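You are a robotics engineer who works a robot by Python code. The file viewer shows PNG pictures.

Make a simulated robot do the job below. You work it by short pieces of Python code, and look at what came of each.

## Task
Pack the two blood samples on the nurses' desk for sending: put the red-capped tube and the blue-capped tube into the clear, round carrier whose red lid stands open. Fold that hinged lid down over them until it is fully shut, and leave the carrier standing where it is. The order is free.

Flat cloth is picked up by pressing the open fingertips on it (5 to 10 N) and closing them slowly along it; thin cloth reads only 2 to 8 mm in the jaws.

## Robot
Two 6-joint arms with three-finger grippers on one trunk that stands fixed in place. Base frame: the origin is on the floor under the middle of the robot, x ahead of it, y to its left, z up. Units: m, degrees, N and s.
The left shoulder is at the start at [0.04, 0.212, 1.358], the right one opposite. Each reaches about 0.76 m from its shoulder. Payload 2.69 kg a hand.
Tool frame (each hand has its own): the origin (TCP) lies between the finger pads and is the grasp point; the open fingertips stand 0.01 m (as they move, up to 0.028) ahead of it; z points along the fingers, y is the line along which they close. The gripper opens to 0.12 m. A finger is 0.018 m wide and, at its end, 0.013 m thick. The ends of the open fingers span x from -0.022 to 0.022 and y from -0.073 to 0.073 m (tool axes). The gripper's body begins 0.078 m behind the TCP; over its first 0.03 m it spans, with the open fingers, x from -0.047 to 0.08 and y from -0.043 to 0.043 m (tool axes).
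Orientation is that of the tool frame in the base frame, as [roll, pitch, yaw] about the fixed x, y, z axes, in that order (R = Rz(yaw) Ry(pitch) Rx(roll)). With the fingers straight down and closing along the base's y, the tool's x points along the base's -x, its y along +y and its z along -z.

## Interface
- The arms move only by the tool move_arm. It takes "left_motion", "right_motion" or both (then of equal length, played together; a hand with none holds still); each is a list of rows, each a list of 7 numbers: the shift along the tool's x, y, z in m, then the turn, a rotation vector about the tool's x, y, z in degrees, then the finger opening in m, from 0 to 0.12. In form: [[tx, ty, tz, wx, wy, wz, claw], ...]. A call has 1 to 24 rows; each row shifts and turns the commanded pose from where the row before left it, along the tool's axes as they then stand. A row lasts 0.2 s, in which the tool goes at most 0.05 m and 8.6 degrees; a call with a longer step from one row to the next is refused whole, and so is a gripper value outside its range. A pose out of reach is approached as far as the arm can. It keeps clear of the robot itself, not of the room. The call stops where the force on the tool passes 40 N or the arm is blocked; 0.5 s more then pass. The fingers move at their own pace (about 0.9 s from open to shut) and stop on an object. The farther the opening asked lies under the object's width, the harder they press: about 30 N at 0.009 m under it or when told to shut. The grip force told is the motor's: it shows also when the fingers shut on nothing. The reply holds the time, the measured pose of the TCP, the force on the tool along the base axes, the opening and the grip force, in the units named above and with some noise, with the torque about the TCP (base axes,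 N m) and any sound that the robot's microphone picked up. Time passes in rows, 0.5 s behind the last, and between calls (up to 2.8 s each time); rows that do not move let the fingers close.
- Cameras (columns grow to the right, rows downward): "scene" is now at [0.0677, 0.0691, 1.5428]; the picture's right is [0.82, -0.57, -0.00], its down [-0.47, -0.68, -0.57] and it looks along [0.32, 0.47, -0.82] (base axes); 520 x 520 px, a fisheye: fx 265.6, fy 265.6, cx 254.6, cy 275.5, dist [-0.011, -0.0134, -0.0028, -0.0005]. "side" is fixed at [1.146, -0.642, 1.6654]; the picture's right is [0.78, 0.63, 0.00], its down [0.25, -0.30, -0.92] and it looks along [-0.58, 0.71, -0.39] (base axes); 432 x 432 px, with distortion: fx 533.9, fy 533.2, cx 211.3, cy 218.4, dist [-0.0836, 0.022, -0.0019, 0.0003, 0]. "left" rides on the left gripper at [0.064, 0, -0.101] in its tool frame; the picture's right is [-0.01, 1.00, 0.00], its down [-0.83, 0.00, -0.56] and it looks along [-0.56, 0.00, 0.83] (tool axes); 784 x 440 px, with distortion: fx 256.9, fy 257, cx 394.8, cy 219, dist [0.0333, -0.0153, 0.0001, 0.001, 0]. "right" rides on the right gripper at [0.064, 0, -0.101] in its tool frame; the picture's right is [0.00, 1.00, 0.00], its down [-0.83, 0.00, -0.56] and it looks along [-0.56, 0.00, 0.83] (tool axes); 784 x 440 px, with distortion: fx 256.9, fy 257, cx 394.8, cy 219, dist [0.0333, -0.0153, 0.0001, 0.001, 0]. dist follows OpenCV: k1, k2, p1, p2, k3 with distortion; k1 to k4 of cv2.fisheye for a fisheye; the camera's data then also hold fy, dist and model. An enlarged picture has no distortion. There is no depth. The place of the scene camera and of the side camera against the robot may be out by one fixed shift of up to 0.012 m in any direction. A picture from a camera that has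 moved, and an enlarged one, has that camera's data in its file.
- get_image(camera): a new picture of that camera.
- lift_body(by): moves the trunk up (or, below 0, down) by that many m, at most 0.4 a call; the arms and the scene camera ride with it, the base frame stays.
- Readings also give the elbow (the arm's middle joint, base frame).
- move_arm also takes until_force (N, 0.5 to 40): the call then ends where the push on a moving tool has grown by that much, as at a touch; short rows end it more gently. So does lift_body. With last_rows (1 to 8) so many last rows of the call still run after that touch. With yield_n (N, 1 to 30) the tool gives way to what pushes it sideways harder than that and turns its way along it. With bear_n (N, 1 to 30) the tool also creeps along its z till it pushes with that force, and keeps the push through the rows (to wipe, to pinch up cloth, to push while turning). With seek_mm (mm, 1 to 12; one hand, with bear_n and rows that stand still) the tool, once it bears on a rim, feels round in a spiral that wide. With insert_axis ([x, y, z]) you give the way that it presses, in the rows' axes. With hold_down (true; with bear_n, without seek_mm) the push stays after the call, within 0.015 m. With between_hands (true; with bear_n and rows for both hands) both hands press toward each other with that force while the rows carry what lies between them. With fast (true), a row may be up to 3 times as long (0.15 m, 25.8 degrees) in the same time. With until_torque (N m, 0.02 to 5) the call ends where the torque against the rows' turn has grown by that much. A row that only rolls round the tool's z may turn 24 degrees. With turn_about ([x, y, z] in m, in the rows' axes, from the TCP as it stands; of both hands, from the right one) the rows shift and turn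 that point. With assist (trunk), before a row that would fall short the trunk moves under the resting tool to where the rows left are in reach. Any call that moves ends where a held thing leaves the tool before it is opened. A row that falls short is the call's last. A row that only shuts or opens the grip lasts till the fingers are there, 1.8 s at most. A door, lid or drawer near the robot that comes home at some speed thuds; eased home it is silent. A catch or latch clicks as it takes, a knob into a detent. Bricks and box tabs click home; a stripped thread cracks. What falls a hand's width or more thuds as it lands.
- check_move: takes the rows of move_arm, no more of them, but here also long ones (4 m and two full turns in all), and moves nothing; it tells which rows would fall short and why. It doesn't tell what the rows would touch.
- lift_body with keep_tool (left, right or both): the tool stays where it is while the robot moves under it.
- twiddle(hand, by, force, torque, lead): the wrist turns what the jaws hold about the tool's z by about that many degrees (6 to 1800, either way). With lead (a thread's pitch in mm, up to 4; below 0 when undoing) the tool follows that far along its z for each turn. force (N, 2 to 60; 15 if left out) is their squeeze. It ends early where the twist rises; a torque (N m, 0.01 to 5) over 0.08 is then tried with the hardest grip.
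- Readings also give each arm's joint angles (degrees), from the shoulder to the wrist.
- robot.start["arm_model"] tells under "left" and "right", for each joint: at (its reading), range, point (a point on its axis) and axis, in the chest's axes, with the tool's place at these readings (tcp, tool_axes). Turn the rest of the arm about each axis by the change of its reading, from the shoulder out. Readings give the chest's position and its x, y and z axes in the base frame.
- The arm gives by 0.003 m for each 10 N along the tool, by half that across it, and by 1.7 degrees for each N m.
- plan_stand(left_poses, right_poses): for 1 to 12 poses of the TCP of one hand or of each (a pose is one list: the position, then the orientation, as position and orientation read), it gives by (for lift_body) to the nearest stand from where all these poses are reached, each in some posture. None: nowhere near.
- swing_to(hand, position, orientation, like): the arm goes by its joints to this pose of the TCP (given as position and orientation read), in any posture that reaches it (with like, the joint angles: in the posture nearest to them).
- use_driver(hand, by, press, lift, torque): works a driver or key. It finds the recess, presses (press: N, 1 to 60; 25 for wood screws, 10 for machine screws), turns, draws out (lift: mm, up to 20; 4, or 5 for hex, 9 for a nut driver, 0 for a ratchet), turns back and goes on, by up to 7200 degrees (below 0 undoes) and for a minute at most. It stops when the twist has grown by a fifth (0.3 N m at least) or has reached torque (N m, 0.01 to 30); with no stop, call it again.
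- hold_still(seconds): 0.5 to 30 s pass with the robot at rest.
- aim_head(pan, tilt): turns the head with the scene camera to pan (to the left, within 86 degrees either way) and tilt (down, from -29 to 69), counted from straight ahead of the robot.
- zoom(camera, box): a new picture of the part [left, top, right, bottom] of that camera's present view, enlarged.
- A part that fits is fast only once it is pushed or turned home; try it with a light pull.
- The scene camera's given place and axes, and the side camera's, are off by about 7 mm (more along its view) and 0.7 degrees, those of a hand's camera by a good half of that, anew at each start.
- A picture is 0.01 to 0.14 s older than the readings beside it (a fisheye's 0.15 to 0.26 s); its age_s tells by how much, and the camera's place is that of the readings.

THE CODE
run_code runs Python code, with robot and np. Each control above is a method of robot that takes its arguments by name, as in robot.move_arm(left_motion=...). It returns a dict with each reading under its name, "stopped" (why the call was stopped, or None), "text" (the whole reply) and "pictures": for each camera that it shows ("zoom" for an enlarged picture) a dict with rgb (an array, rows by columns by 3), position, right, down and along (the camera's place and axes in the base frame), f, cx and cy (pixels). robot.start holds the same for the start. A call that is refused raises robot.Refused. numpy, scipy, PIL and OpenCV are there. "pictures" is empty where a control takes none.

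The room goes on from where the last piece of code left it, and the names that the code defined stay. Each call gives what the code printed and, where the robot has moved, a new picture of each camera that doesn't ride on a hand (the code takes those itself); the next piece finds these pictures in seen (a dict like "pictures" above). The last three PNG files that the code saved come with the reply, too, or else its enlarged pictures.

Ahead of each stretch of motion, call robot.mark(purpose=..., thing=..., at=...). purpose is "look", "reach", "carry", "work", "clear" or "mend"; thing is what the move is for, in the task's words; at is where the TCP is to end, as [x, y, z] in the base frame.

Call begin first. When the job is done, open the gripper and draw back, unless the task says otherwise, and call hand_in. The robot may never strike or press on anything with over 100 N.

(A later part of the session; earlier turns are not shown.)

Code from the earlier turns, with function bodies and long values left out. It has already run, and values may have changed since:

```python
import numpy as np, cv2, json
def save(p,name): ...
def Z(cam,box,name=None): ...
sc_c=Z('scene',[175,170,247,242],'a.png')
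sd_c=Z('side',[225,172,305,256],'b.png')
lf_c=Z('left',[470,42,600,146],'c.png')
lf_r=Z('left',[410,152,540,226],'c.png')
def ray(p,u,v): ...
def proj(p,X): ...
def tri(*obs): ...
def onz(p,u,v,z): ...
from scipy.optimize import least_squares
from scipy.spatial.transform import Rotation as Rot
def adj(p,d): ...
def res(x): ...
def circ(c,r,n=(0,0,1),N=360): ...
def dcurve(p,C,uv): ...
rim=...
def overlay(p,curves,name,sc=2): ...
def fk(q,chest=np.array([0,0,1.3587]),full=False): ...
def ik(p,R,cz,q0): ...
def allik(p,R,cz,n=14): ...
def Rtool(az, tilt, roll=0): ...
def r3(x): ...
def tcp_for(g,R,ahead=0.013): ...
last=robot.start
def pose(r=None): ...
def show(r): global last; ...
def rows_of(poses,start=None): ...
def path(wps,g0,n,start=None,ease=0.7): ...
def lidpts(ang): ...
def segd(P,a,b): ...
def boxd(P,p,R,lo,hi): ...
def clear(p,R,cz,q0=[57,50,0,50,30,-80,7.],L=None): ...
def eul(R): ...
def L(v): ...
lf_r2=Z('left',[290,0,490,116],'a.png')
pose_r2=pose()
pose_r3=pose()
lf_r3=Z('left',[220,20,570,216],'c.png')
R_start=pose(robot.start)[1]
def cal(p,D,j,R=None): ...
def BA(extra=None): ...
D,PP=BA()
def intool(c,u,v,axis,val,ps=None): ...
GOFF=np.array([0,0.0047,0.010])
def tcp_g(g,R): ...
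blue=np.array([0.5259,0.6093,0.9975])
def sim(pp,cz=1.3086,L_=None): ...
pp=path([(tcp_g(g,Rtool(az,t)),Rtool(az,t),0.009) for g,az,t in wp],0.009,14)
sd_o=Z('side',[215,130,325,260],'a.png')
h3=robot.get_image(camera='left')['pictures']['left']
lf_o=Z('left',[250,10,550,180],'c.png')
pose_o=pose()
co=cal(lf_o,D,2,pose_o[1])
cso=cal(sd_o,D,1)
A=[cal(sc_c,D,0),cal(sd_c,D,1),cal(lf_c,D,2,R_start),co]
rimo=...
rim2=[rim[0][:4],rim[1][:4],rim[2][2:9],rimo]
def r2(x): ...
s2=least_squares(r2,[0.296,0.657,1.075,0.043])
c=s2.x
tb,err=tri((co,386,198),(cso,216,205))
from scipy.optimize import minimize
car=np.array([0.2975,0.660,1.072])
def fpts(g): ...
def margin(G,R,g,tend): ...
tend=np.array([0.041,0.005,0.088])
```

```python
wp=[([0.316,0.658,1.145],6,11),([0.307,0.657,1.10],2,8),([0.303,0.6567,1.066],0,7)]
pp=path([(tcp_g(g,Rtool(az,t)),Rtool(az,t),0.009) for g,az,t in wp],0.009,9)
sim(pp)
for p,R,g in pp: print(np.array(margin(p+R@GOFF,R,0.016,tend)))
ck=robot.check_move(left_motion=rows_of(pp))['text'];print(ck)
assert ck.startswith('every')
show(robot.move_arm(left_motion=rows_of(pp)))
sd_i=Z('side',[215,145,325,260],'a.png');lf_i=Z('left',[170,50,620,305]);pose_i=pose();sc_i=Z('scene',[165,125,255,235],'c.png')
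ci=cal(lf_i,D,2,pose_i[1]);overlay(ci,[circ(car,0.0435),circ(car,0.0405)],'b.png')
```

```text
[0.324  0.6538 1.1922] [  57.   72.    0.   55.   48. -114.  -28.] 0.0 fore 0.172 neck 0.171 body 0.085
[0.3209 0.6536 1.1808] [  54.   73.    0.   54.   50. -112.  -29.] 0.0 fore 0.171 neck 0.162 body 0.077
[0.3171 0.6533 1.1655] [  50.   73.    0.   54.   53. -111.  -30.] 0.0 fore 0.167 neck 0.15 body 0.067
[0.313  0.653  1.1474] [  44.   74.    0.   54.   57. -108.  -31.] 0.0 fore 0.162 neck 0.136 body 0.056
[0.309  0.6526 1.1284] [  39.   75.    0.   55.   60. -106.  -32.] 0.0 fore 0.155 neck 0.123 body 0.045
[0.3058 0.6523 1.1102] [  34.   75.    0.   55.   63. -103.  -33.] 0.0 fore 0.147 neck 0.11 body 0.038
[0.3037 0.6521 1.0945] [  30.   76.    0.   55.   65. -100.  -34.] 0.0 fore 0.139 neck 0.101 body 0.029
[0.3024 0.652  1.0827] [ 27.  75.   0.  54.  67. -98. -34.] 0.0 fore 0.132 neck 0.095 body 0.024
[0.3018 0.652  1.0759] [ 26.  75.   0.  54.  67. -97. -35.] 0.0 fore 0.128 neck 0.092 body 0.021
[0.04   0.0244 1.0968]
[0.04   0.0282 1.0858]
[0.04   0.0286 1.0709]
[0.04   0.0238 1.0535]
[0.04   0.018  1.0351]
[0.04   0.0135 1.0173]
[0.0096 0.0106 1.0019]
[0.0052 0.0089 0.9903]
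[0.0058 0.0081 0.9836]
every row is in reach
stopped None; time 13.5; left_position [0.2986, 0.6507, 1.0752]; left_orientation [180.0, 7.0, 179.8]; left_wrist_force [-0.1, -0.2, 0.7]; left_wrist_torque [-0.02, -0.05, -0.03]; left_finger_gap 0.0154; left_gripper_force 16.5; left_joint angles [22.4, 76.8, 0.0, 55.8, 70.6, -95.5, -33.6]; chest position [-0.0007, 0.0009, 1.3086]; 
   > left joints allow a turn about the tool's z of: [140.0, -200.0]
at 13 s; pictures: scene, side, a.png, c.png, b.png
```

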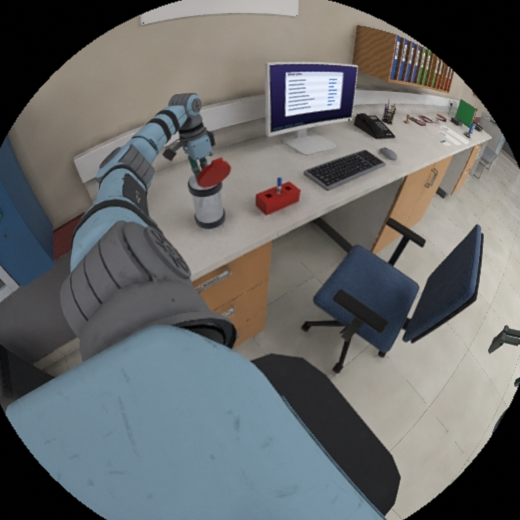

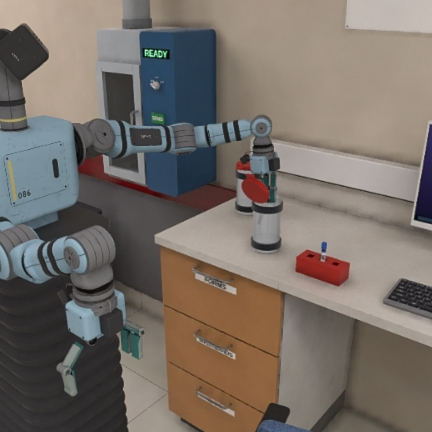

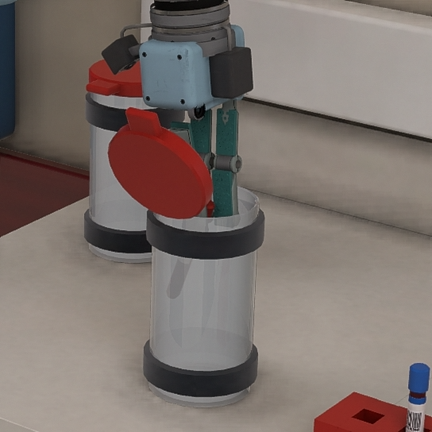

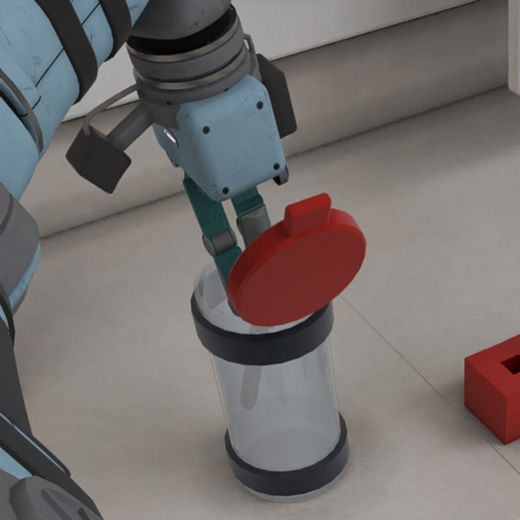

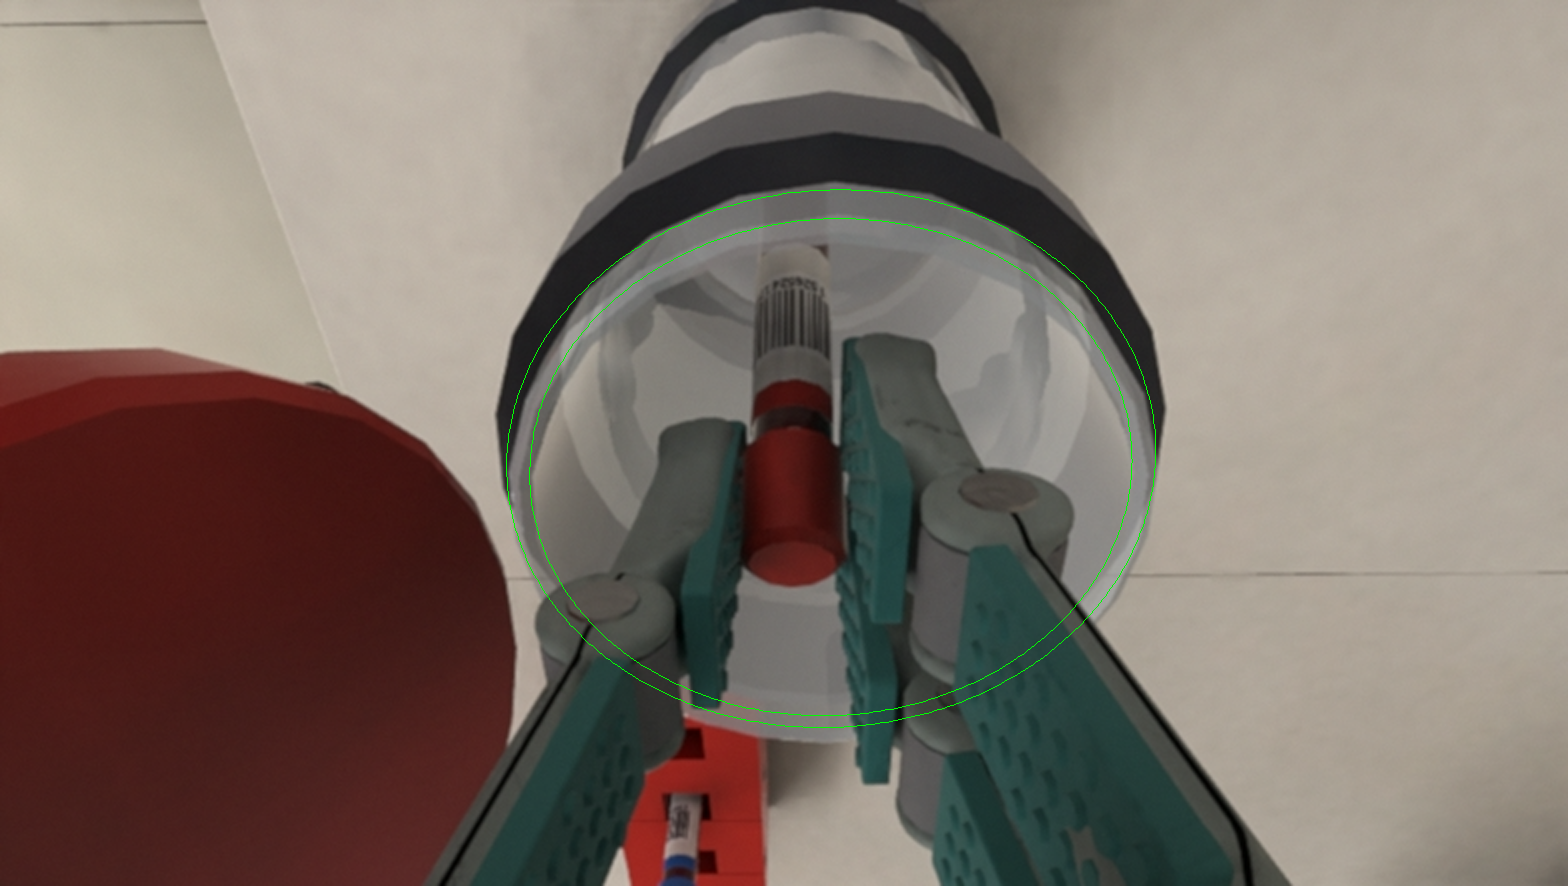

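```python
def cam2pose(c):
    # TCP pose implied by a hand picture's stated camera pose
    Rc=np.array([c['right'],c['down'],c['along']]).T
    R=Rc@Rc0.T;return np.array(c['position'])-R@tc0,R
Rc0=R_start.T@np.array([lf_r['right'],lf_r['down'],lf_r['along']]).T
for c_,ps_ in ((lf_r,pose(robot.start)),(lf_r2,pose_r2),(lf_r3,pose_r3),(lf_o,pose_o),(lf_i,pose_i)):
    print(ps_[1].T@(c_['position']-ps_[0]), ps_[1].T@c_['along'], ps_[1].T@c_['right'])
print(fk(last['left_joint angles'],np.array(last['chest position']))[0])
for i in range(3):
    r=robot.get_image(camera='left');print(r['pictures']['left']['position'],r.get('left_position'))
rimi=np.array([(507,490),(520,565),(700,722),(770,738),(850,742),(1115,595),(1148,525),(1155,460),(1140,385),(520,410),(545,350)])/2
def r2(x): return dcurve(ci,circ([x[0],x[1],1.072],0.0435),rimi)
s=least_squares(r2,car[:2]);print(s.x,s.fun)
overlay(ci,[circ([*s.x,1.072],0.0435),circ([*s.x,1.072],0.0405)],'b.png')
print(intool(ci,422,170,0,0.022),intool(ci,372,211,0,0.009))
```

```text
[ 0.0686  0.002  -0.1016] [-0.5558 -0.0035  0.8313] [-0.0045  1.      0.0014]
[ 0.0647  0.0012 -0.1016] [-0.5554 -0.0019  0.8316] [-0.0041  1.     -0.0005]
[ 0.0655  0.0019 -0.1037] [-0.5565 -0.0009  0.8309] [-0.0041  1.     -0.0017]
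[ 0.067   0.0021 -0.1017] [-0.5566 -0.0027  0.8308] [-0.0038  1.      0.0006]
[ 0.064   0.0018 -0.1029] [-0.5569 -0.0027  0.8307] [-0.0066  1.     -0.0012]
[0.2991 0.6511 1.0748]
[0.2225 0.6528 1.1695] None
[0.2225 0.6528 1.1695] None
[0.2225 0.6528 1.1695] None
[0.2999 0.66  ] [1.5678 3.1782 2.7882 2.7681 3.6332 2.117  2.6434 2.2423 2.5131 0.9677
 3.1416]
[0.022  0.0117 0.0168] [ 0.009  -0.0027  0.0191]
at 13 s; pictures: b.png
```

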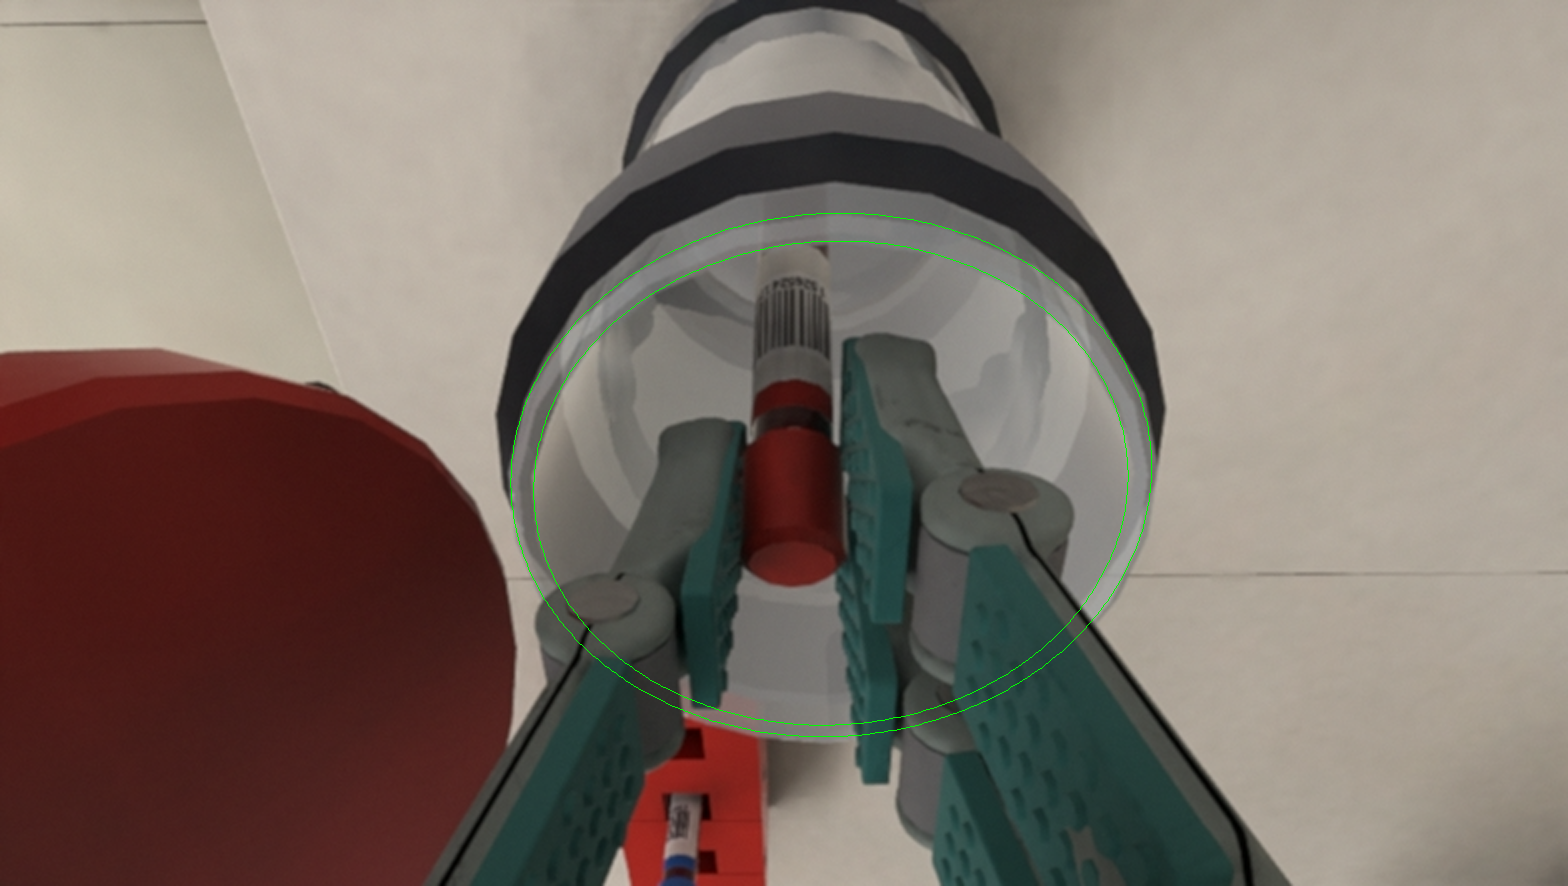

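```python
p,R=pose()
pp=path([(p+[0.003,0.0012,-0.048],R,0.009)],0.009,5,ease=0.3)
show(robot.move_arm(left_motion=rows_of(pp),until_force=3))
sd_i=Z('side',[215,145,325,260],'a.png');lf_i2=Z('left',[100,60,690,392],'b.png');sc_i=Z('scene',[165,125,255,235],'c.png')
```

```text
stopped None; time 15.8; left_position [0.3032, 0.6518, 1.028]; left_orientation [180.0, 7.0, 179.8]; left_wrist_force [1.0, 0.5, 0.2]; left_wrist_torque [-0.07, -0.02, 0.02]; left_finger_gap 0.0154; left_gripper_force 16.4; left_joint angles [20.7, 72.1, 0.0, 51.9, 67.7, -90.1, -36.3]; chest position [-0.0007, 0.0009, 1.3086]; 
   > left joints allow a turn about the tool's z of: [130.0, -200.0]
at 16 s; pictures: scene, side, a.png, b.png, c.png
```

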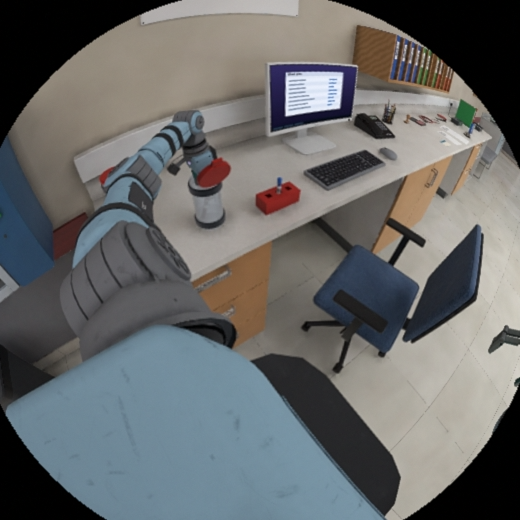

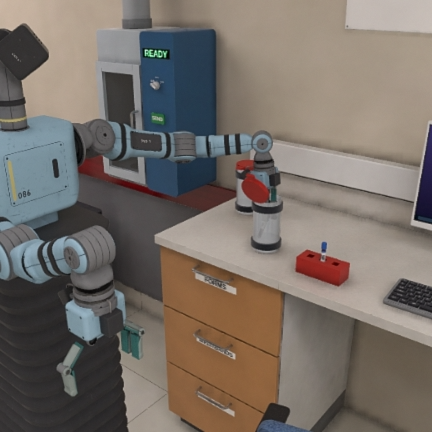

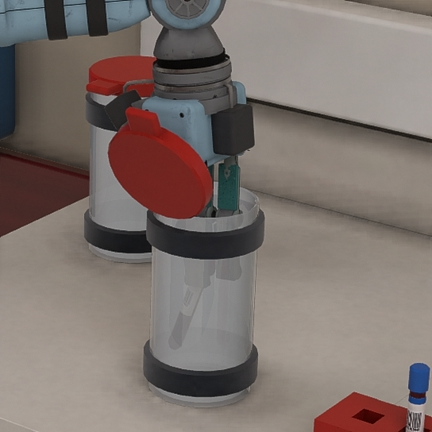

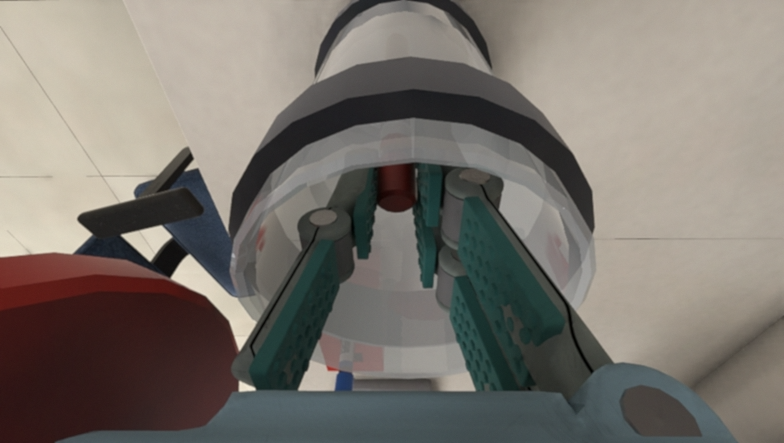

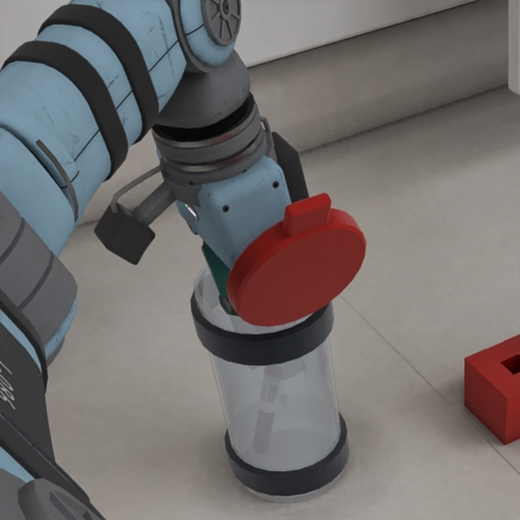

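```python
p_deep,R_deep=pose()
robot.mark(purpose='clear',thing='red-capped tube',at=[0.303,0.652,1.13])
show(robot.move_arm(left_motion=[[0,0,0,0,0,0,0.021]]))
sd_i=Z('side',[215,145,325,260],'a.png');lf_i3=Z('left',[100,60,690,392],'b.png');sc_i=Z('scene',[165,125,255,235],'c.png')
```

```text
stopped None; time 16.4; left_position [0.3035, 0.652, 1.0276]; left_orientation [180.0, 7.0, 179.8]; left_wrist_force [-0.1, 0.0, -1.2]; left_wrist_torque [-0.03, 0.0, 0.02]; left_finger_gap 0.0214; left_gripper_force 0.2; left_joint angles [21.1, 71.9, 0.0, 51.6, 67.3, -90.2, -36.5]; chest position [-0.0006, 0.0008, 1.3086]; 
   > left joints allow a turn about the tool's z of: [130.0, -200.0]
at 17 s; pictures: scene, side, a.png, b.png, c.png
```

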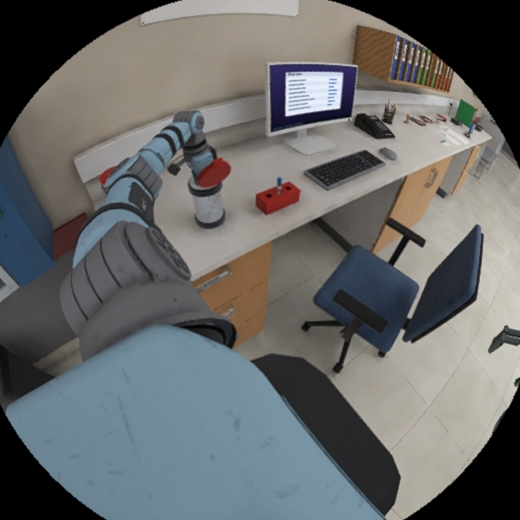

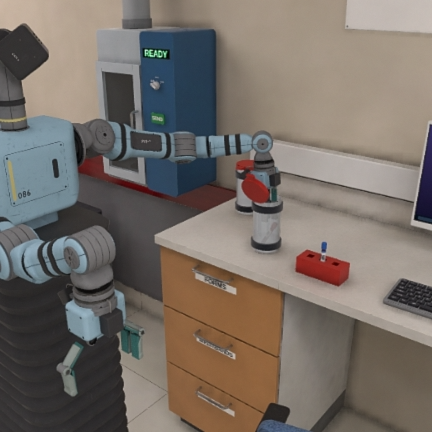

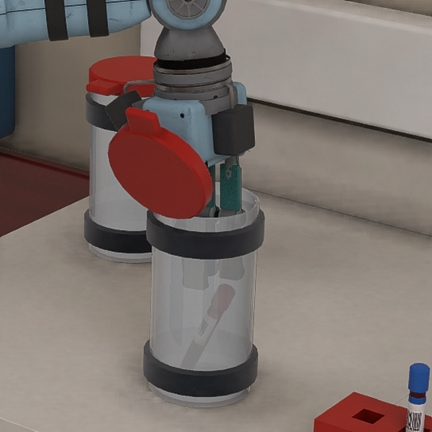

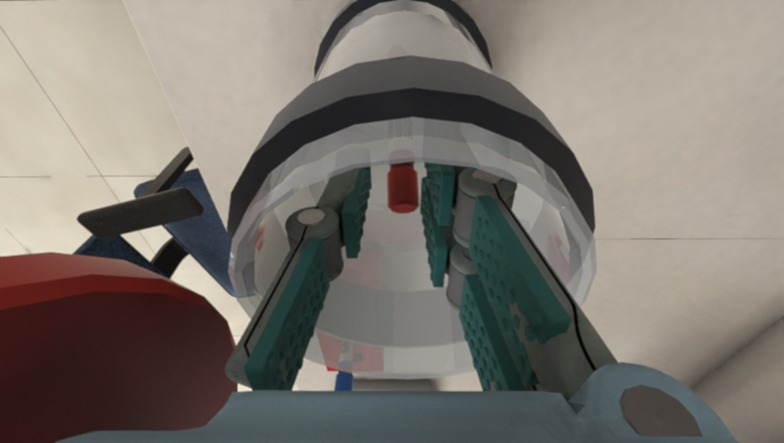

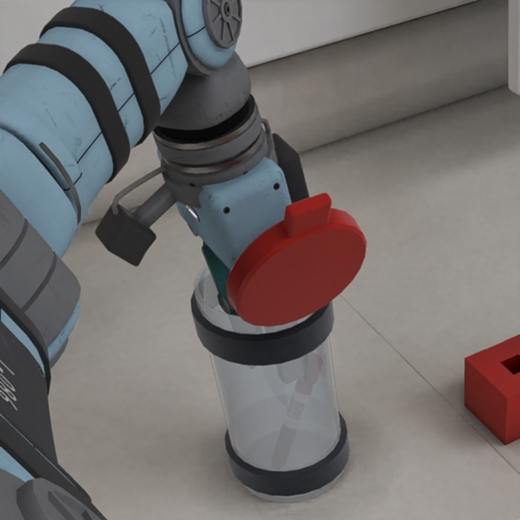

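```python
Rb=Rtool(37,28.5)
print(*clear(tcp_g(blue,Rb),Rb,1.3086))
p,R=pose()
wps=[(p+[-0.0005,0,0.04],R,0.021),(p+[-0.001,0,0.08],R,0.021)]+[(tcp_g(g,Rtool(az,t)),Rtool(az,t),o) for g,az,t,o in
 [([0.325,0.658,1.125],3,10,0.021),([0.41,0.65,1.125],14,19,0.03),([0.49,0.622,1.095],30,26,0.036),(blue+[-0.003,-0.002,0.048],37,28.5,0.036)]]
pp=path(wps,0.021,16)
sim(pp)
RIM=np.vstack([circ(car,0.044,N=48),circ(car-[0,0,0.01],0.049,N=48)])
print([round(min(boxd(RIM,p,R,[-0.05,-0.045,-0.15],[0.09,0.05,-0.078]),boxd(RIM,p,R,[-0.0225,0.0047-g/2-0.02,-0.08],[0.0225,0.0047+g/2+0.02,0.022])),3) for p,R,g in pp])
ck=robot.check_move(left_motion=rows_of(pp+[(tcp_g(blue,Rb),Rb,0.036)]))['text'];print(ck)
```

```text
[ 58.  39.   0.  29.  18. -65.   3.] 0.0 fore 0.092 neck 0.124 body 0.054
[0.3034 0.652  1.0366] [ 22.  73.   0.  52.  67. -92. -36.] 0.0 fore 0.101 neck 0.076 body 0.005
[0.3032 0.652  1.0502] [ 23.  74.   0.  53.  67. -93. -36.] 0.0 fore 0.11 neck 0.079 body 0.011
[0.303  0.652  1.0682] [ 25.  75.   0.  54.  67. -96. -35.] 0.0 fore 0.122 neck 0.087 body 0.018
[0.3026 0.652  1.0908] [  30.   75.    0.   54.   65. -100.  -35.] 0.0 fore 0.136 neck 0.099 body 0.028
[0.3043 0.6522 1.1153] [  37.   74.    0.   54.   60. -105.  -36.] 0.0 fore 0.147 neck 0.114 body 0.041
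[0.3245 0.6532 1.1348] [  49.   70.    0.   51.   50. -108.  -36.] 0.0 fore 0.144 neck 0.127 body 0.047
[0.3516 0.6517 1.1348] [  53.   67.    0.   49.   46. -106.  -33.] 0.0 fore 0.132 neck 0.124 body 0.035
[0.3845 0.6481 1.1346] [  58.   63.    0.   47.   41. -102.  -29.] 0.0 fore 0.12 neck 0.122 body 0.017
[0.4151 0.6433 1.1341] [ 61.  59.   0.  45.  37. -98. -24.] 0.0 fore 0.112 neck 0.123 body 0.008
[0.4436 0.6346 1.1276] [ 60.  55.   0.  46.  34. -95. -17.] 0.0 fore 0.104 neck 0.125 body 0.02
[0.4687 0.6243 1.1164] [ 59.  52.   0.  48.  31. -91.  -9.] 0.0 fore 0.098 neck 0.128 body 0.023
[0.488  0.616  1.1044] [ 58.  49.   0.  48.  27. -87.  -3.] 0.0 fore 0.098 neck 0.132 body 0.025
[0.5017 0.6102 1.0908] [ 58.  46.   0.  46.  24. -84.   0.] 0.0 fore 0.096 neck 0.134 body 0.033
[0.5116 0.6058 1.0759] [ 58.  44.   0.  44.  22. -81.   3.] 0.0 fore 0.096 neck 0.136 body 0.038
[0.5181 0.6026 1.0631] [ 57.  42.   0.  43.  20. -78.   5.] 0.0 fore 0.097 neck 0.137 body 0.044
[0.5219 0.6007 1.0543] [ 57.  42.   0.  41.  19. -76.   6.] 0.0 fore 0.098 neck 0.138 body 0.048
[np.float64(0.003), np.float64(0.002), np.float64(0.002), np.float64(0.0), np.float64(0.02), np.float64(0.038), np.float64(0.036), np.float64(0.043), np.float64(0.062), np.float64(0.08), np.float64(0.08), np.float64(0.077), np.float64(0.078), np.float64(0.082), np.float64(0.085), np.float64(0.088)]
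every row is in reach
at 17 s; pictures: scene, side
```

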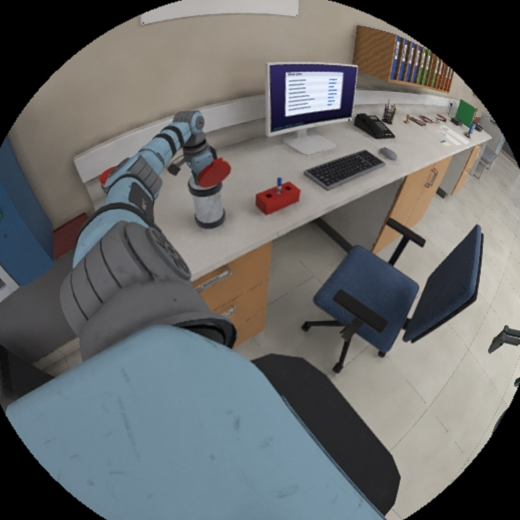

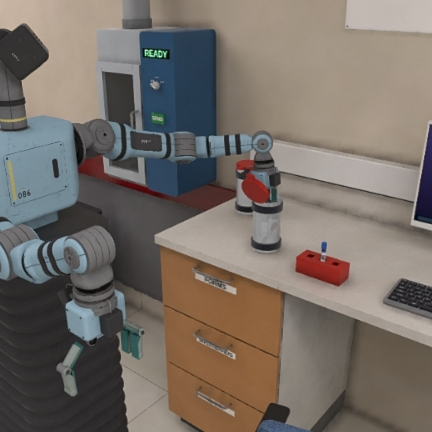

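```python
Rb=Rtool(38,29)
wps=[(p+[-0.0005,0,0.04],R,0.021),(p+[-0.001,0,0.08],R,0.021)]+[(tcp_g(g,Rtool(az,t)),Rtool(az,t),o) for g,az,t,o in
 [([0.325,0.658,1.135],2,10,0.021),([0.41,0.652,1.15],10,19,0.03),([0.495,0.622,1.105],29,26,0.036),(blue+[-0.003,-0.002,0.048],38,29,0.036)]]
pp=path(wps,0.021,16)
cl=[clear(a,b,1.3086) for a,b,g in pp];print([c[-1] for c in cl],[c[0][3] for c in cl])
ck=robot.check_move(left_motion=rows_of(pp+[(tcp_g(blue,Rb),Rb,0.036)]))['text'];print(ck)
assert ck.startswith('every') and min(c[-1] for c in cl[4:])>0.02
robot.mark(purpose='reach',thing='blue-capped tube',at=L(tcp_g(blue,Rb)))
show(robot.move_arm(left_motion=rows_of(pp)))
lf_b=Z('left',[220,20,570,216],'a.png');sd_f=Z('side',[285,195,357,267],'b.png');sc_i=Z('scene',[175,155,255,235],'c.png')
def campose(c):
    R=pose()[1];return np.array(c['position'])-R@np.array([0.066,0.0018,-0.1023]),R
print(campose(lf_b)[0],pose()[0]);cb=cal(lf_b,D,2,pose()[1]);print(proj(cb,PP['bluetop']))
```

```text
[np.float64(0.005), np.float64(0.011), np.float64(0.02), np.float64(0.031), np.float64(0.045), np.float64(0.055), np.float64(0.049), np.float64(0.037), np.float64(0.027), np.float64(0.039), np.float64(0.036), np.float64(0.034), np.float64(0.038), np.float64(0.041), np.float64(0.046), np.float64(0.05)] [np.float64(52.0), np.float64(53.0), np.float64(54.0), np.float64(54.0), np.float64(53.0), np.float64(49.0), np.float64(46.0), np.float64(41.0), np.float64(39.0), np.float64(41.0), np.float64(44.0), np.float64(45.0), np.float64(45.0), np.float64(44.0), np.float64(43.0), np.float64(43.0)]
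every row is in reach
stopped None; time 20.4; left_position [0.5207, 0.601, 1.053]; left_orientation [179.8, 28.6, -142.2]; left_wrist_force [-0.4, -0.3, -0.2]; left_wrist_torque [-0.02, 0.0, -0.01]; left_finger_gap 0.0367; left_gripper_force 0.1; left_joint angles [56.8, 41.4, 0.0, 42.0, 18.2, -76.3, 7.3]; chest position [-0.0004, 0.0007, 1.3086]; 
   > left joints allow a turn about the tool's z of: [180.0, -160.0]
[0.5227 0.6026 1.0544] [0.5207 0.601  1.053 ]
[[391.7822 282.0001]]
at 20 s; pictures: scene, side, a.png, b.png, c.png
```

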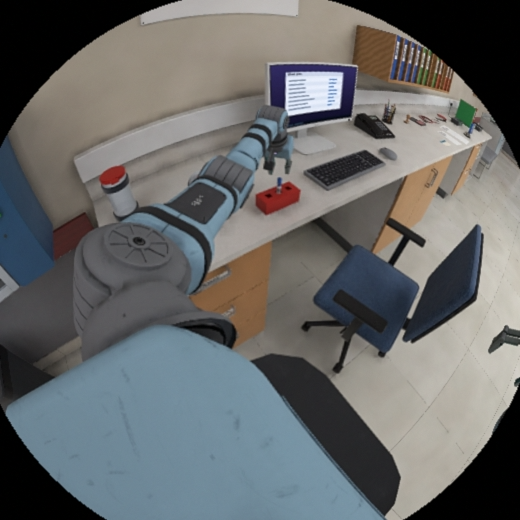

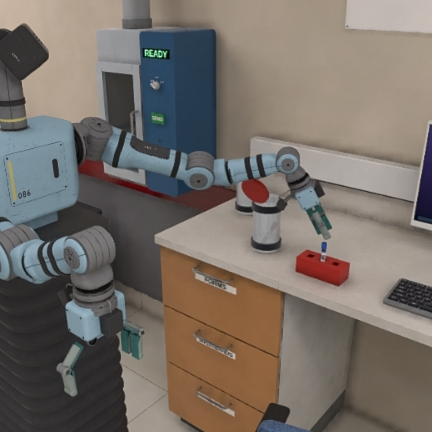

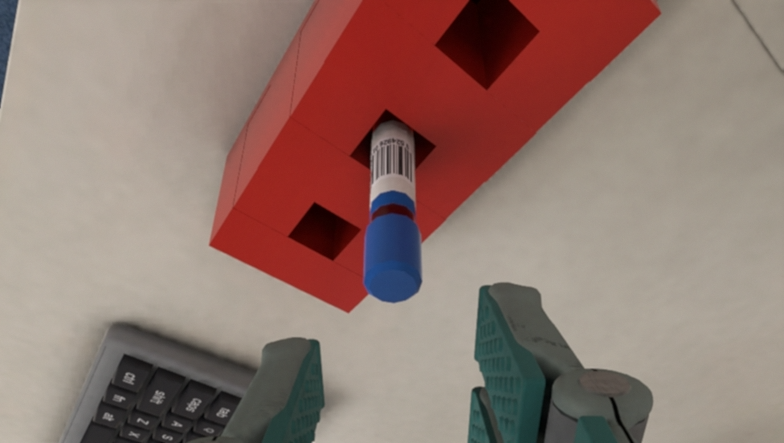

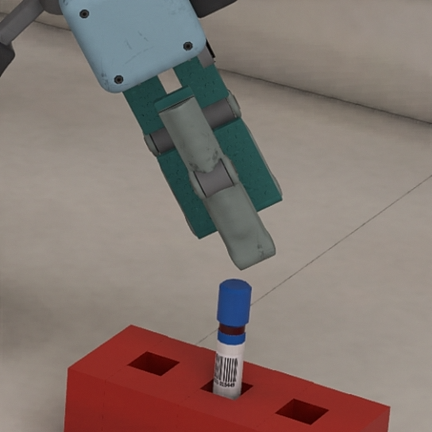

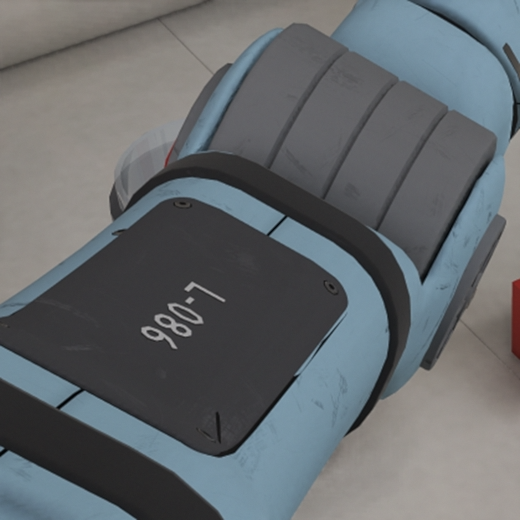

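```python
def best(c=None):
    c=c or robot.get_image(camera='left')['pictures']['left']
    p,R=pose();return 0.6*campose(c)[0]+0.4*p,R
st=best(lf_b)
pp=path([(tcp_g(blue+[-0.0003,-0.0003,0.022],Rb),Rb,0.032),(tcp_g(blue+[0.0003,0.0003,0],Rb),Rb,0.032)],0.036,5,start=st)
show(robot.move_arm(left_motion=rows_of(pp,st)+[[0,0,0,0,0,0,0.032],[0,0,0,0,0,0,0.009]]))
a=Z('side',[285,205,357,277],'a.png');b=Z('left',[300,110,520,270],'b.png')
```

```text
stopped None; time 22.3; left_position [0.5266, 0.6022, 1.0066]; left_orientation [-179.9, 29.2, -142.0]; left_wrist_force [0.0, -0.1, 0.7]; left_wrist_torque [0.0, -0.03, -0.02]; left_finger_gap 0.0158; left_gripper_force 13.0; left_joint angles [56.1, 39.6, 0.0, 32.2, 18.3, -65.4, 5.7]; chest position [-0.0005, 0.0007, 1.3086]; 
   > left joints allow a turn about the tool's z of: [170.0, -160.0]
at 22 s; pictures: scene, side, a.png, b.png
```

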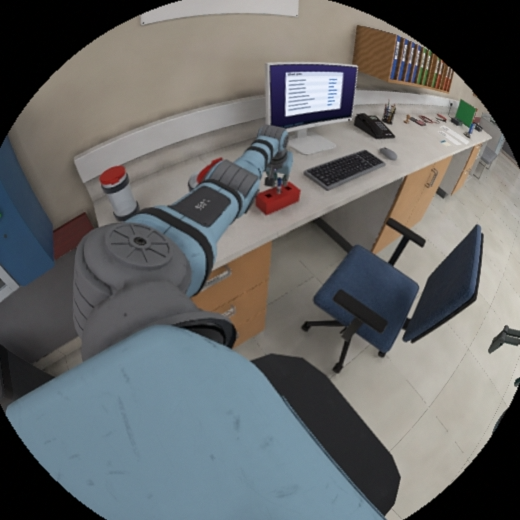

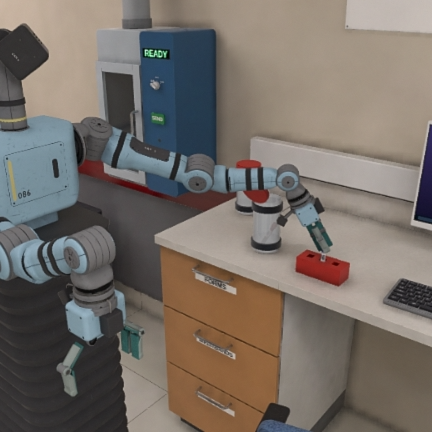

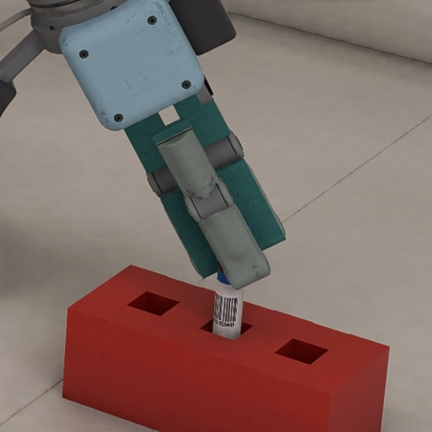

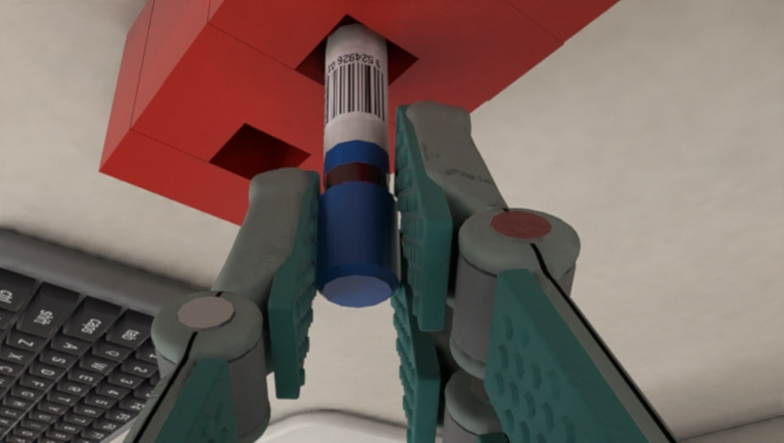

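```python
st=best(b);p,R=st
wps=[(p+[0,0,0.03],R,0.009),(p+[0,0,0.065],R,0.009)]+[(tcp_g(g,Rtool(az,t)),Rtool(az,t),0.009) for g,az,t in
 [([0.495,0.62,1.14],32,26),([0.41,0.645,1.185],20,19),([0.34,0.657,1.187],11,16),([0.321,0.658,1.16],6,13)]]
pp=path(wps,0.009,17,start=st)
cl=[clear(a_,b_,1.3086) for a_,b_,g in pp];print(np.array([c[-1] for c in cl]),np.array([c[0] for c in cl]),np.array([c[1] for c in cl]))
ck=robot.check_move(left_motion=rows_of(pp,st))['text'];print(ck)
assert ck.startswith('every') and min(c[-1] for c in cl)>0.025
robot.mark(purpose='carry',thing='blue-capped tube',at=[0.303,0.649,1.03])
show(robot.move_arm(left_motion=rows_of(pp,st)))
sd_o=Z('side',[215,140,325,260],'a.png');lf_o2=Z('left',[250,0,560,175],'b.png');sc_o=Z('scene',[165,125,255,235],'c.png');pose_o2=best(lf_o2)
```

```text
[0.055 0.052 0.051 0.054 0.057 0.056 0.051 0.054 0.058 0.059 0.062 0.066
 0.071 0.08  0.082 0.076 0.071] [[  58.   40.    0.   32.   18.  -66.    5.]
 [  58.   40.    0.   35.   18.  -69.    6.]
 [  58.   41.    0.   37.   17.  -72.    6.]
 [  60.   41.    0.   40.   17.  -76.    6.]
 [  62.   42.    0.   41.   17.  -80.    6.]
 [  64.   43.    0.   44.   18.  -85.    3.]
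 [  66.   46.    0.   45.   19.  -90.   -1.]
 [  68.   48.    0.   46.   21.  -94.   -5.]
 [  71.   51.    0.   45.   22.  -99.  -11.]
 [  73.   54.    0.   45.   23. -104.  -17.]
 [  73.   57.    0.   46.   26. -107.  -22.]
 [  69.   61.    0.   49.   32. -110.  -24.]
 [  65.   66.    0.   52.   39. -112.  -26.]
 [  61.   69.    0.   53.   44. -113.  -28.]
 [  58.   71.    0.   54.   47. -113.  -30.]
 [  53.   73.    0.   54.   51. -112.  -30.]
 [  50.   74.    0.   55.   54. -110.  -31.]] [0. 0. 0. 0. 0. 0. 0. 0. 0. 0. 0. 0. 0. 0. 0. 0. 0.]
every row is in reach
stopped None; time 26.1; left_position [0.3176, 0.6514, 1.1683]; left_orientation [180.0, 13.1, -173.7]; left_wrist_force [0.6, -0.5, 0.0]; left_wrist_torque [0.02, -0.04, -0.02]; left_finger_gap 0.0158; left_gripper_force 16.5; left_joint angles [44.8, 76.1, 0.0, 57.3, 59.7, -108.6, -28.0]; chest position [-0.0007, 0.0011, 1.3086]; 
   > left joints allow a turn about the tool's z of: [140.0, -200.0]
at 26 s; pictures: scene, side, a.png, b.png, c.png
```

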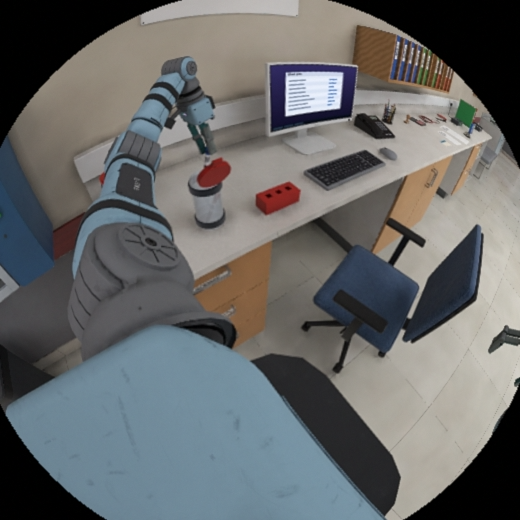

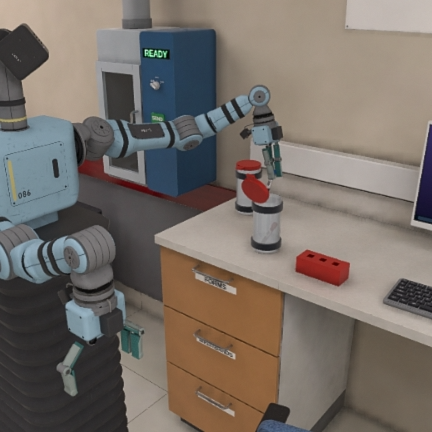

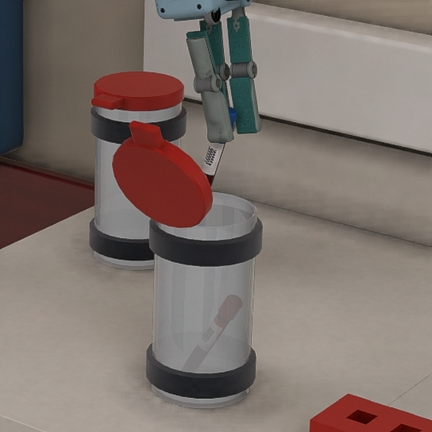

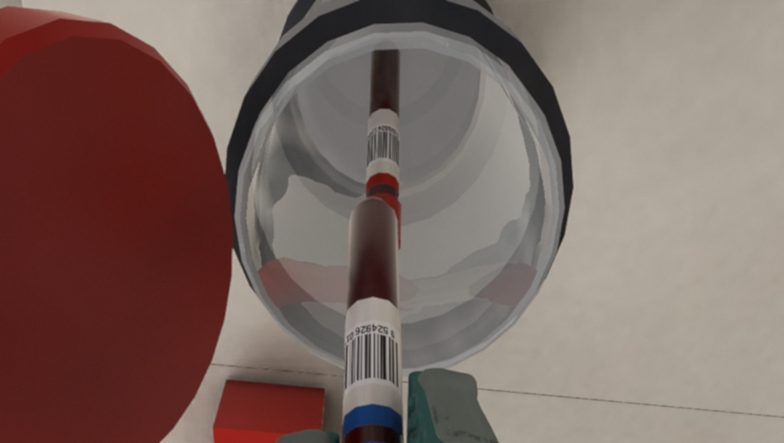

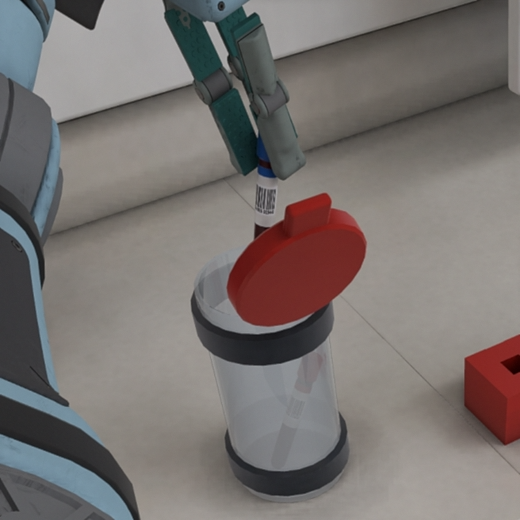

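```python
co=cal(lf_o2,D,2,pose()[1]);cso=cal(sd_o,D,1);csc=cal(sc_o,D,0)
ra,e=tri((co,382,188),(cso,220,322));print('red neck',ra,e)
rb,e=tri((co,384,112),(cso,204,346));print('red label end',rb,e)
print(tri((csc,281,460),(cso,190,367)))
dr=(ra-rb)/np.linalg.norm(ra-rb);RT=np.array([ra+dr*s for s in np.linspace(-0.072,0.022,20)]);print(RT[[0,-1]])
rimo=np.array([(234,215),(243,165),(262,115),(300,65),(350,33),(400,24),(450,33),(505,65),(545,120),(562,195),(555,250),(525,305),(480,348),(430,368),(320,355),(275,315),(245,268)])
s=least_squares(lambda x:dcurve(co,circ(x[:3],0.0435),rimo),car);print('rim',s.x,s.fun)
print('blue end ray',[intool(co,374,203,2,z,pose_o2) for z in (0.085,0.089)])
def Rl(az,t,lean): return Rot.from_euler('x',-lean,degrees=True).as_matrix()@Rtool(az,t)
tendb=np.array([0.0435,0.005,0.0865])
for az,t,lean in [(0,8,0),(0,9,0),(0,9,3),(3,9,4),(5,9,5),(5,10,5),(8,10,5),(-8,9,-2)]:
  for zg in (1.025,1.018):
    R=Rl(az,t,lean)
    f=lambda x:-min(margin([x[0]/1000+car[0],x[1]/1000+car[1],zg],R,0.021,tendb)[:2])
    s_=minimize(f,[3,-3],method='Nelder-Mead');G=np.r_[car[:2]+s_.x/1000,zg];e_=tcp_g(G,R)+R@tendb
    print(az,t,lean,zg,s_.x.round(1),np.array(margin(G,R,0.021,tendb)),'end',e_,'to red',round(segd(RT,G,e_),4),*[clear(tcp_g(G,R),R,1.3086)[i] for i in (0,1,-1)])
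```

```text
red neck [0.3183 0.659  0.9731] [2.7, 2.7]
red label end [0.3007 0.659  0.9441] [0.9, 0.9]
(array([0.2864, 0.6554, 0.9181]), [2.4, 2.4])
[[0.281  0.6591 0.9115]
 [0.3298 0.659  0.9919]]
rim [0.2996 0.6612 1.0715] [1.6806 3.0739 2.7343 0.0195 2.6328 2.0474 0.1174 1.0914 1.7525 0.6003
 1.1804 0.2077 0.8708 0.3326 0.9881 1.1334 1.5885]
blue end ray [array([0.0459, 0.0054, 0.085 ]), array([0.0455, 0.0054, 0.089 ])]
0 8 0 1.025 [ 5.6 -3.4] [0.0043 0.007  0.9432] end [0.2707 0.6569 0.9432] to red 0.0254 [ 17.  74.   0.  54.  72. -89. -35.] 0.0 0.004
0 8 0 1.018 [ 6.8 -3.5] [0.0033 0.0082 0.9362] end [0.2719 0.6568 0.9362] to red 0.0207 [ 18.  73.   0.  53.  71. -88. -35.] 0.0 0.001
0 9 0 1.025 [ 6.4 -4. ] [0.0038 0.0092 0.9426] end [0.2729 0.6563 0.9426] to red 0.0233 [ 14.  76.   0.  55.  75. -86. -34.] 0.0 0.003
0 9 0 1.018 [ 7.1 -3.6] [0.003  0.0099 0.9356] end [0.2736 0.6567 0.9356] to red 0.019 [ 15.  75.   0.  54.  74. -86. -35.] 0.0 0.001
0 9 3 1.025 [ 7.5 -5.7] [0.0039 0.0086 0.9427] end [0.274  0.6503 0.9427] to red 0.0239 [ 23.  73.   0.  49.  70. -91. -38.] 0.0 0.007
0 9 3 1.018 [ 8.9 -6.2] [0.0029 0.0097 0.9357] end [0.2754 0.6498 0.9357] to red 0.0197 [ 23.  72.   0.  48.  69. -91. -39.] 0.0 0.003
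3 9 4 1.025 [ 7.8 -6.1] [0.0038 0.0073 0.9429] end [0.2743 0.6469 0.9429] to red 0.0252 [ 25.  72.   0.  48.  69. -92. -36.] 0.0 0.005
3 9 4 1.018 [ 9.5 -6.3] [0.0029 0.0087 0.9359] end [0.276  0.6466 0.9359] to red 0.021 [ 25.  71.   0.  47.  68. -92. -37.] 0.0 0.003
5 9 5 1.025 [ 7.9 -6.3] [0.0036 0.0061 0.9432] end [0.2745 0.6441 0.9432] to red 0.0266 [ 27.  71.   0.  46.  67. -93. -35.] 0.0 0.005
5 9 5 1.018 [ 9.8 -6.3] [0.0025 0.0076 0.9362] end [0.2763 0.6441 0.9362] to red 0.0225 [ 28.  70.   0.  45.  66. -93. -36.] 0.0 0.002
5 10 5 1.025 [ 8.6 -6. ] [0.0034 0.0081 0.9426] end [0.2767 0.6445 0.9426] to red 0.0245 [ 24.  72.   0.  47.  70. -91. -35.] 0.0 0.005
5 10 5 1.018 [10.6 -5.9] [0.0022 0.0096 0.9356] end [0.2786 0.6446 0.9356] to red 0.0205 [ 26.  71.   0.  46.  69. -91. -36.] 0.0 0.003
8 10 5 1.025 [ 8.8 -5.6] [0.0035 0.0076 0.9428] end [0.2769 0.6434 0.9428] to red 0.0251 [ 24.  72.   0.  48.  71. -91. -31.] 0.0 0.002
8 10 5 1.018 [10.6 -5.5] [0.0023 0.0091 0.9358] end [0.2788 0.6435 0.9358] to red 0.0212 [ 25.  71.   0.  46.  69. -91. -32.] 0.0 0.0
-8 9 -2 1.025 [ 4.7 -3. ] [0.0038 0.0076 0.9428] end [0.2715 0.6645 0.9428] to red 0.025 [ 11.  77.   0.  56.  78. -84. -41.] 0.0 0.001
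-8 9 -2 1.018 [ 5.9 -2.7] [0.0026 0.0087 0.9358] end [0.2727 0.6648 0.9358] to red 0.0205 [ 12.  76.   0.  55.  76. -84. -42.] 0.0 0.0
at 26 s; pictures: none, as the robot has not moved
```

```python
st=pose_o2
Rd=Rl(0,8.5,2)
wps=[(tcp_g([0.310,0.657,1.105],Rl(2,10,1.3)),Rl(2,10,1.3),0.009),(tcp_g([0.3035,0.6558,1.066],Rd),Rd,0.009)]
pp=path(wps,0.009,7,start=st)
for p,R,g in pp: print(np.array(margin(p+R@GOFF,R,0.016,tendb)),clear(p,R,1.3086)[:2])
ck=robot.check_move(left_motion=rows_of(pp,st))['text'];print(ck)
assert ck.startswith('every')
show(robot.move_arm(left_motion=rows_of(pp,st)))
lf_i=Z('left',[170,50,620,305]);st=best(lf_i);print('G',st[0]+st[1]@GOFF)
ci=cal(lf_i,D,2,st[1]);overlay(ci,[circ([0.299,0.6602,1.072],0.0435),circ([0.299,0.6602,1.072],0.0405)],'b.png')
assert np.linalg.norm(st[0]-pp[-1][0])<0.004 and last['stopped'] is None
pp=path([(tcp_g([0.3055,0.6557,1.021],Rd),Rd,0.009)],0.009,5,start=st,ease=0.3)
show(robot.move_arm(left_motion=rows_of(pp,st),until_force=3))
sd_i=Z('side',[215,145,325,260],'a.png');lf_i2=Z('left',[100,60,690,392],'c.png')
```

```text
[0.04   0.0263 1.0677] (array([  45.,   75.,    0.,   56.,   58., -108.,  -30.]), np.float64(0.0))
[0.04   0.0238 1.0551] (array([  42.,   76.,    0.,   55.,   60., -107.,  -31.]), np.float64(0.0))
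[0.04   0.0199 1.0385] (array([  38.,   76.,    0.,   54.,   63., -105.,  -33.]), np.float64(0.0))
[0.04   0.0157 1.0205] (array([  34.,   76.,    0.,   53.,   65., -102.,  -34.]), np.float64(0.0))
[0.015  0.0118 1.0038] (array([  31.,   76.,    0.,   53.,   67., -100.,  -35.]), np.float64(0.0))
[0.0045 0.0089 0.991 ] (array([ 28.,  76.,   0.,  52.,  69., -98., -36.]), np.float64(0.0))
[0.0057 0.0074 0.984 ] (array([ 26.,  75.,   0.,  52.,  69., -97., -36.]), np.float64(0.0))
every row is in reach
stopped None; time 27.9; left_position [0.3024, 0.652, 1.0761]; left_orientation [-178.0, 8.8, -179.9]; left_wrist_force [0.2, -0.1, 0.2]; left_wrist_torque [0.02, 0.0, -0.01]; left_finger_gap 0.0158; left_gripper_force 16.0; left_joint angles [24.1, 76.5, 0.0, 53.0, 71.6, -95.5, -35.6]; chest position [-0.0007, 0.0007, 1.3086]; 
   > left joints allow a turn about the tool's z of: [130.0, -200.0]
G [0.3036 0.6567 1.0669]
stopped None; time 30.2; left_position [0.3041, 0.6515, 1.0286]; left_orientation [-178.3, 8.3, -179.9]; left_wrist_force [-0.5, 0.4, -0.5]; left_wrist_torque [-0.01, -0.02, -0.02]; left_finger_gap 0.0158; left_gripper_force 16.2; left_joint angles [20.6, 72.7, 0.0, 50.7, 70.2, -89.9, -37.1]; chest position [-0.0006, 0.0008, 1.3086]; 
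   > left joints allow a turn about the tool's z of: [130.0, -210.0]
at 30 s; pictures: scene, side, b.png, a.png, c.png
```

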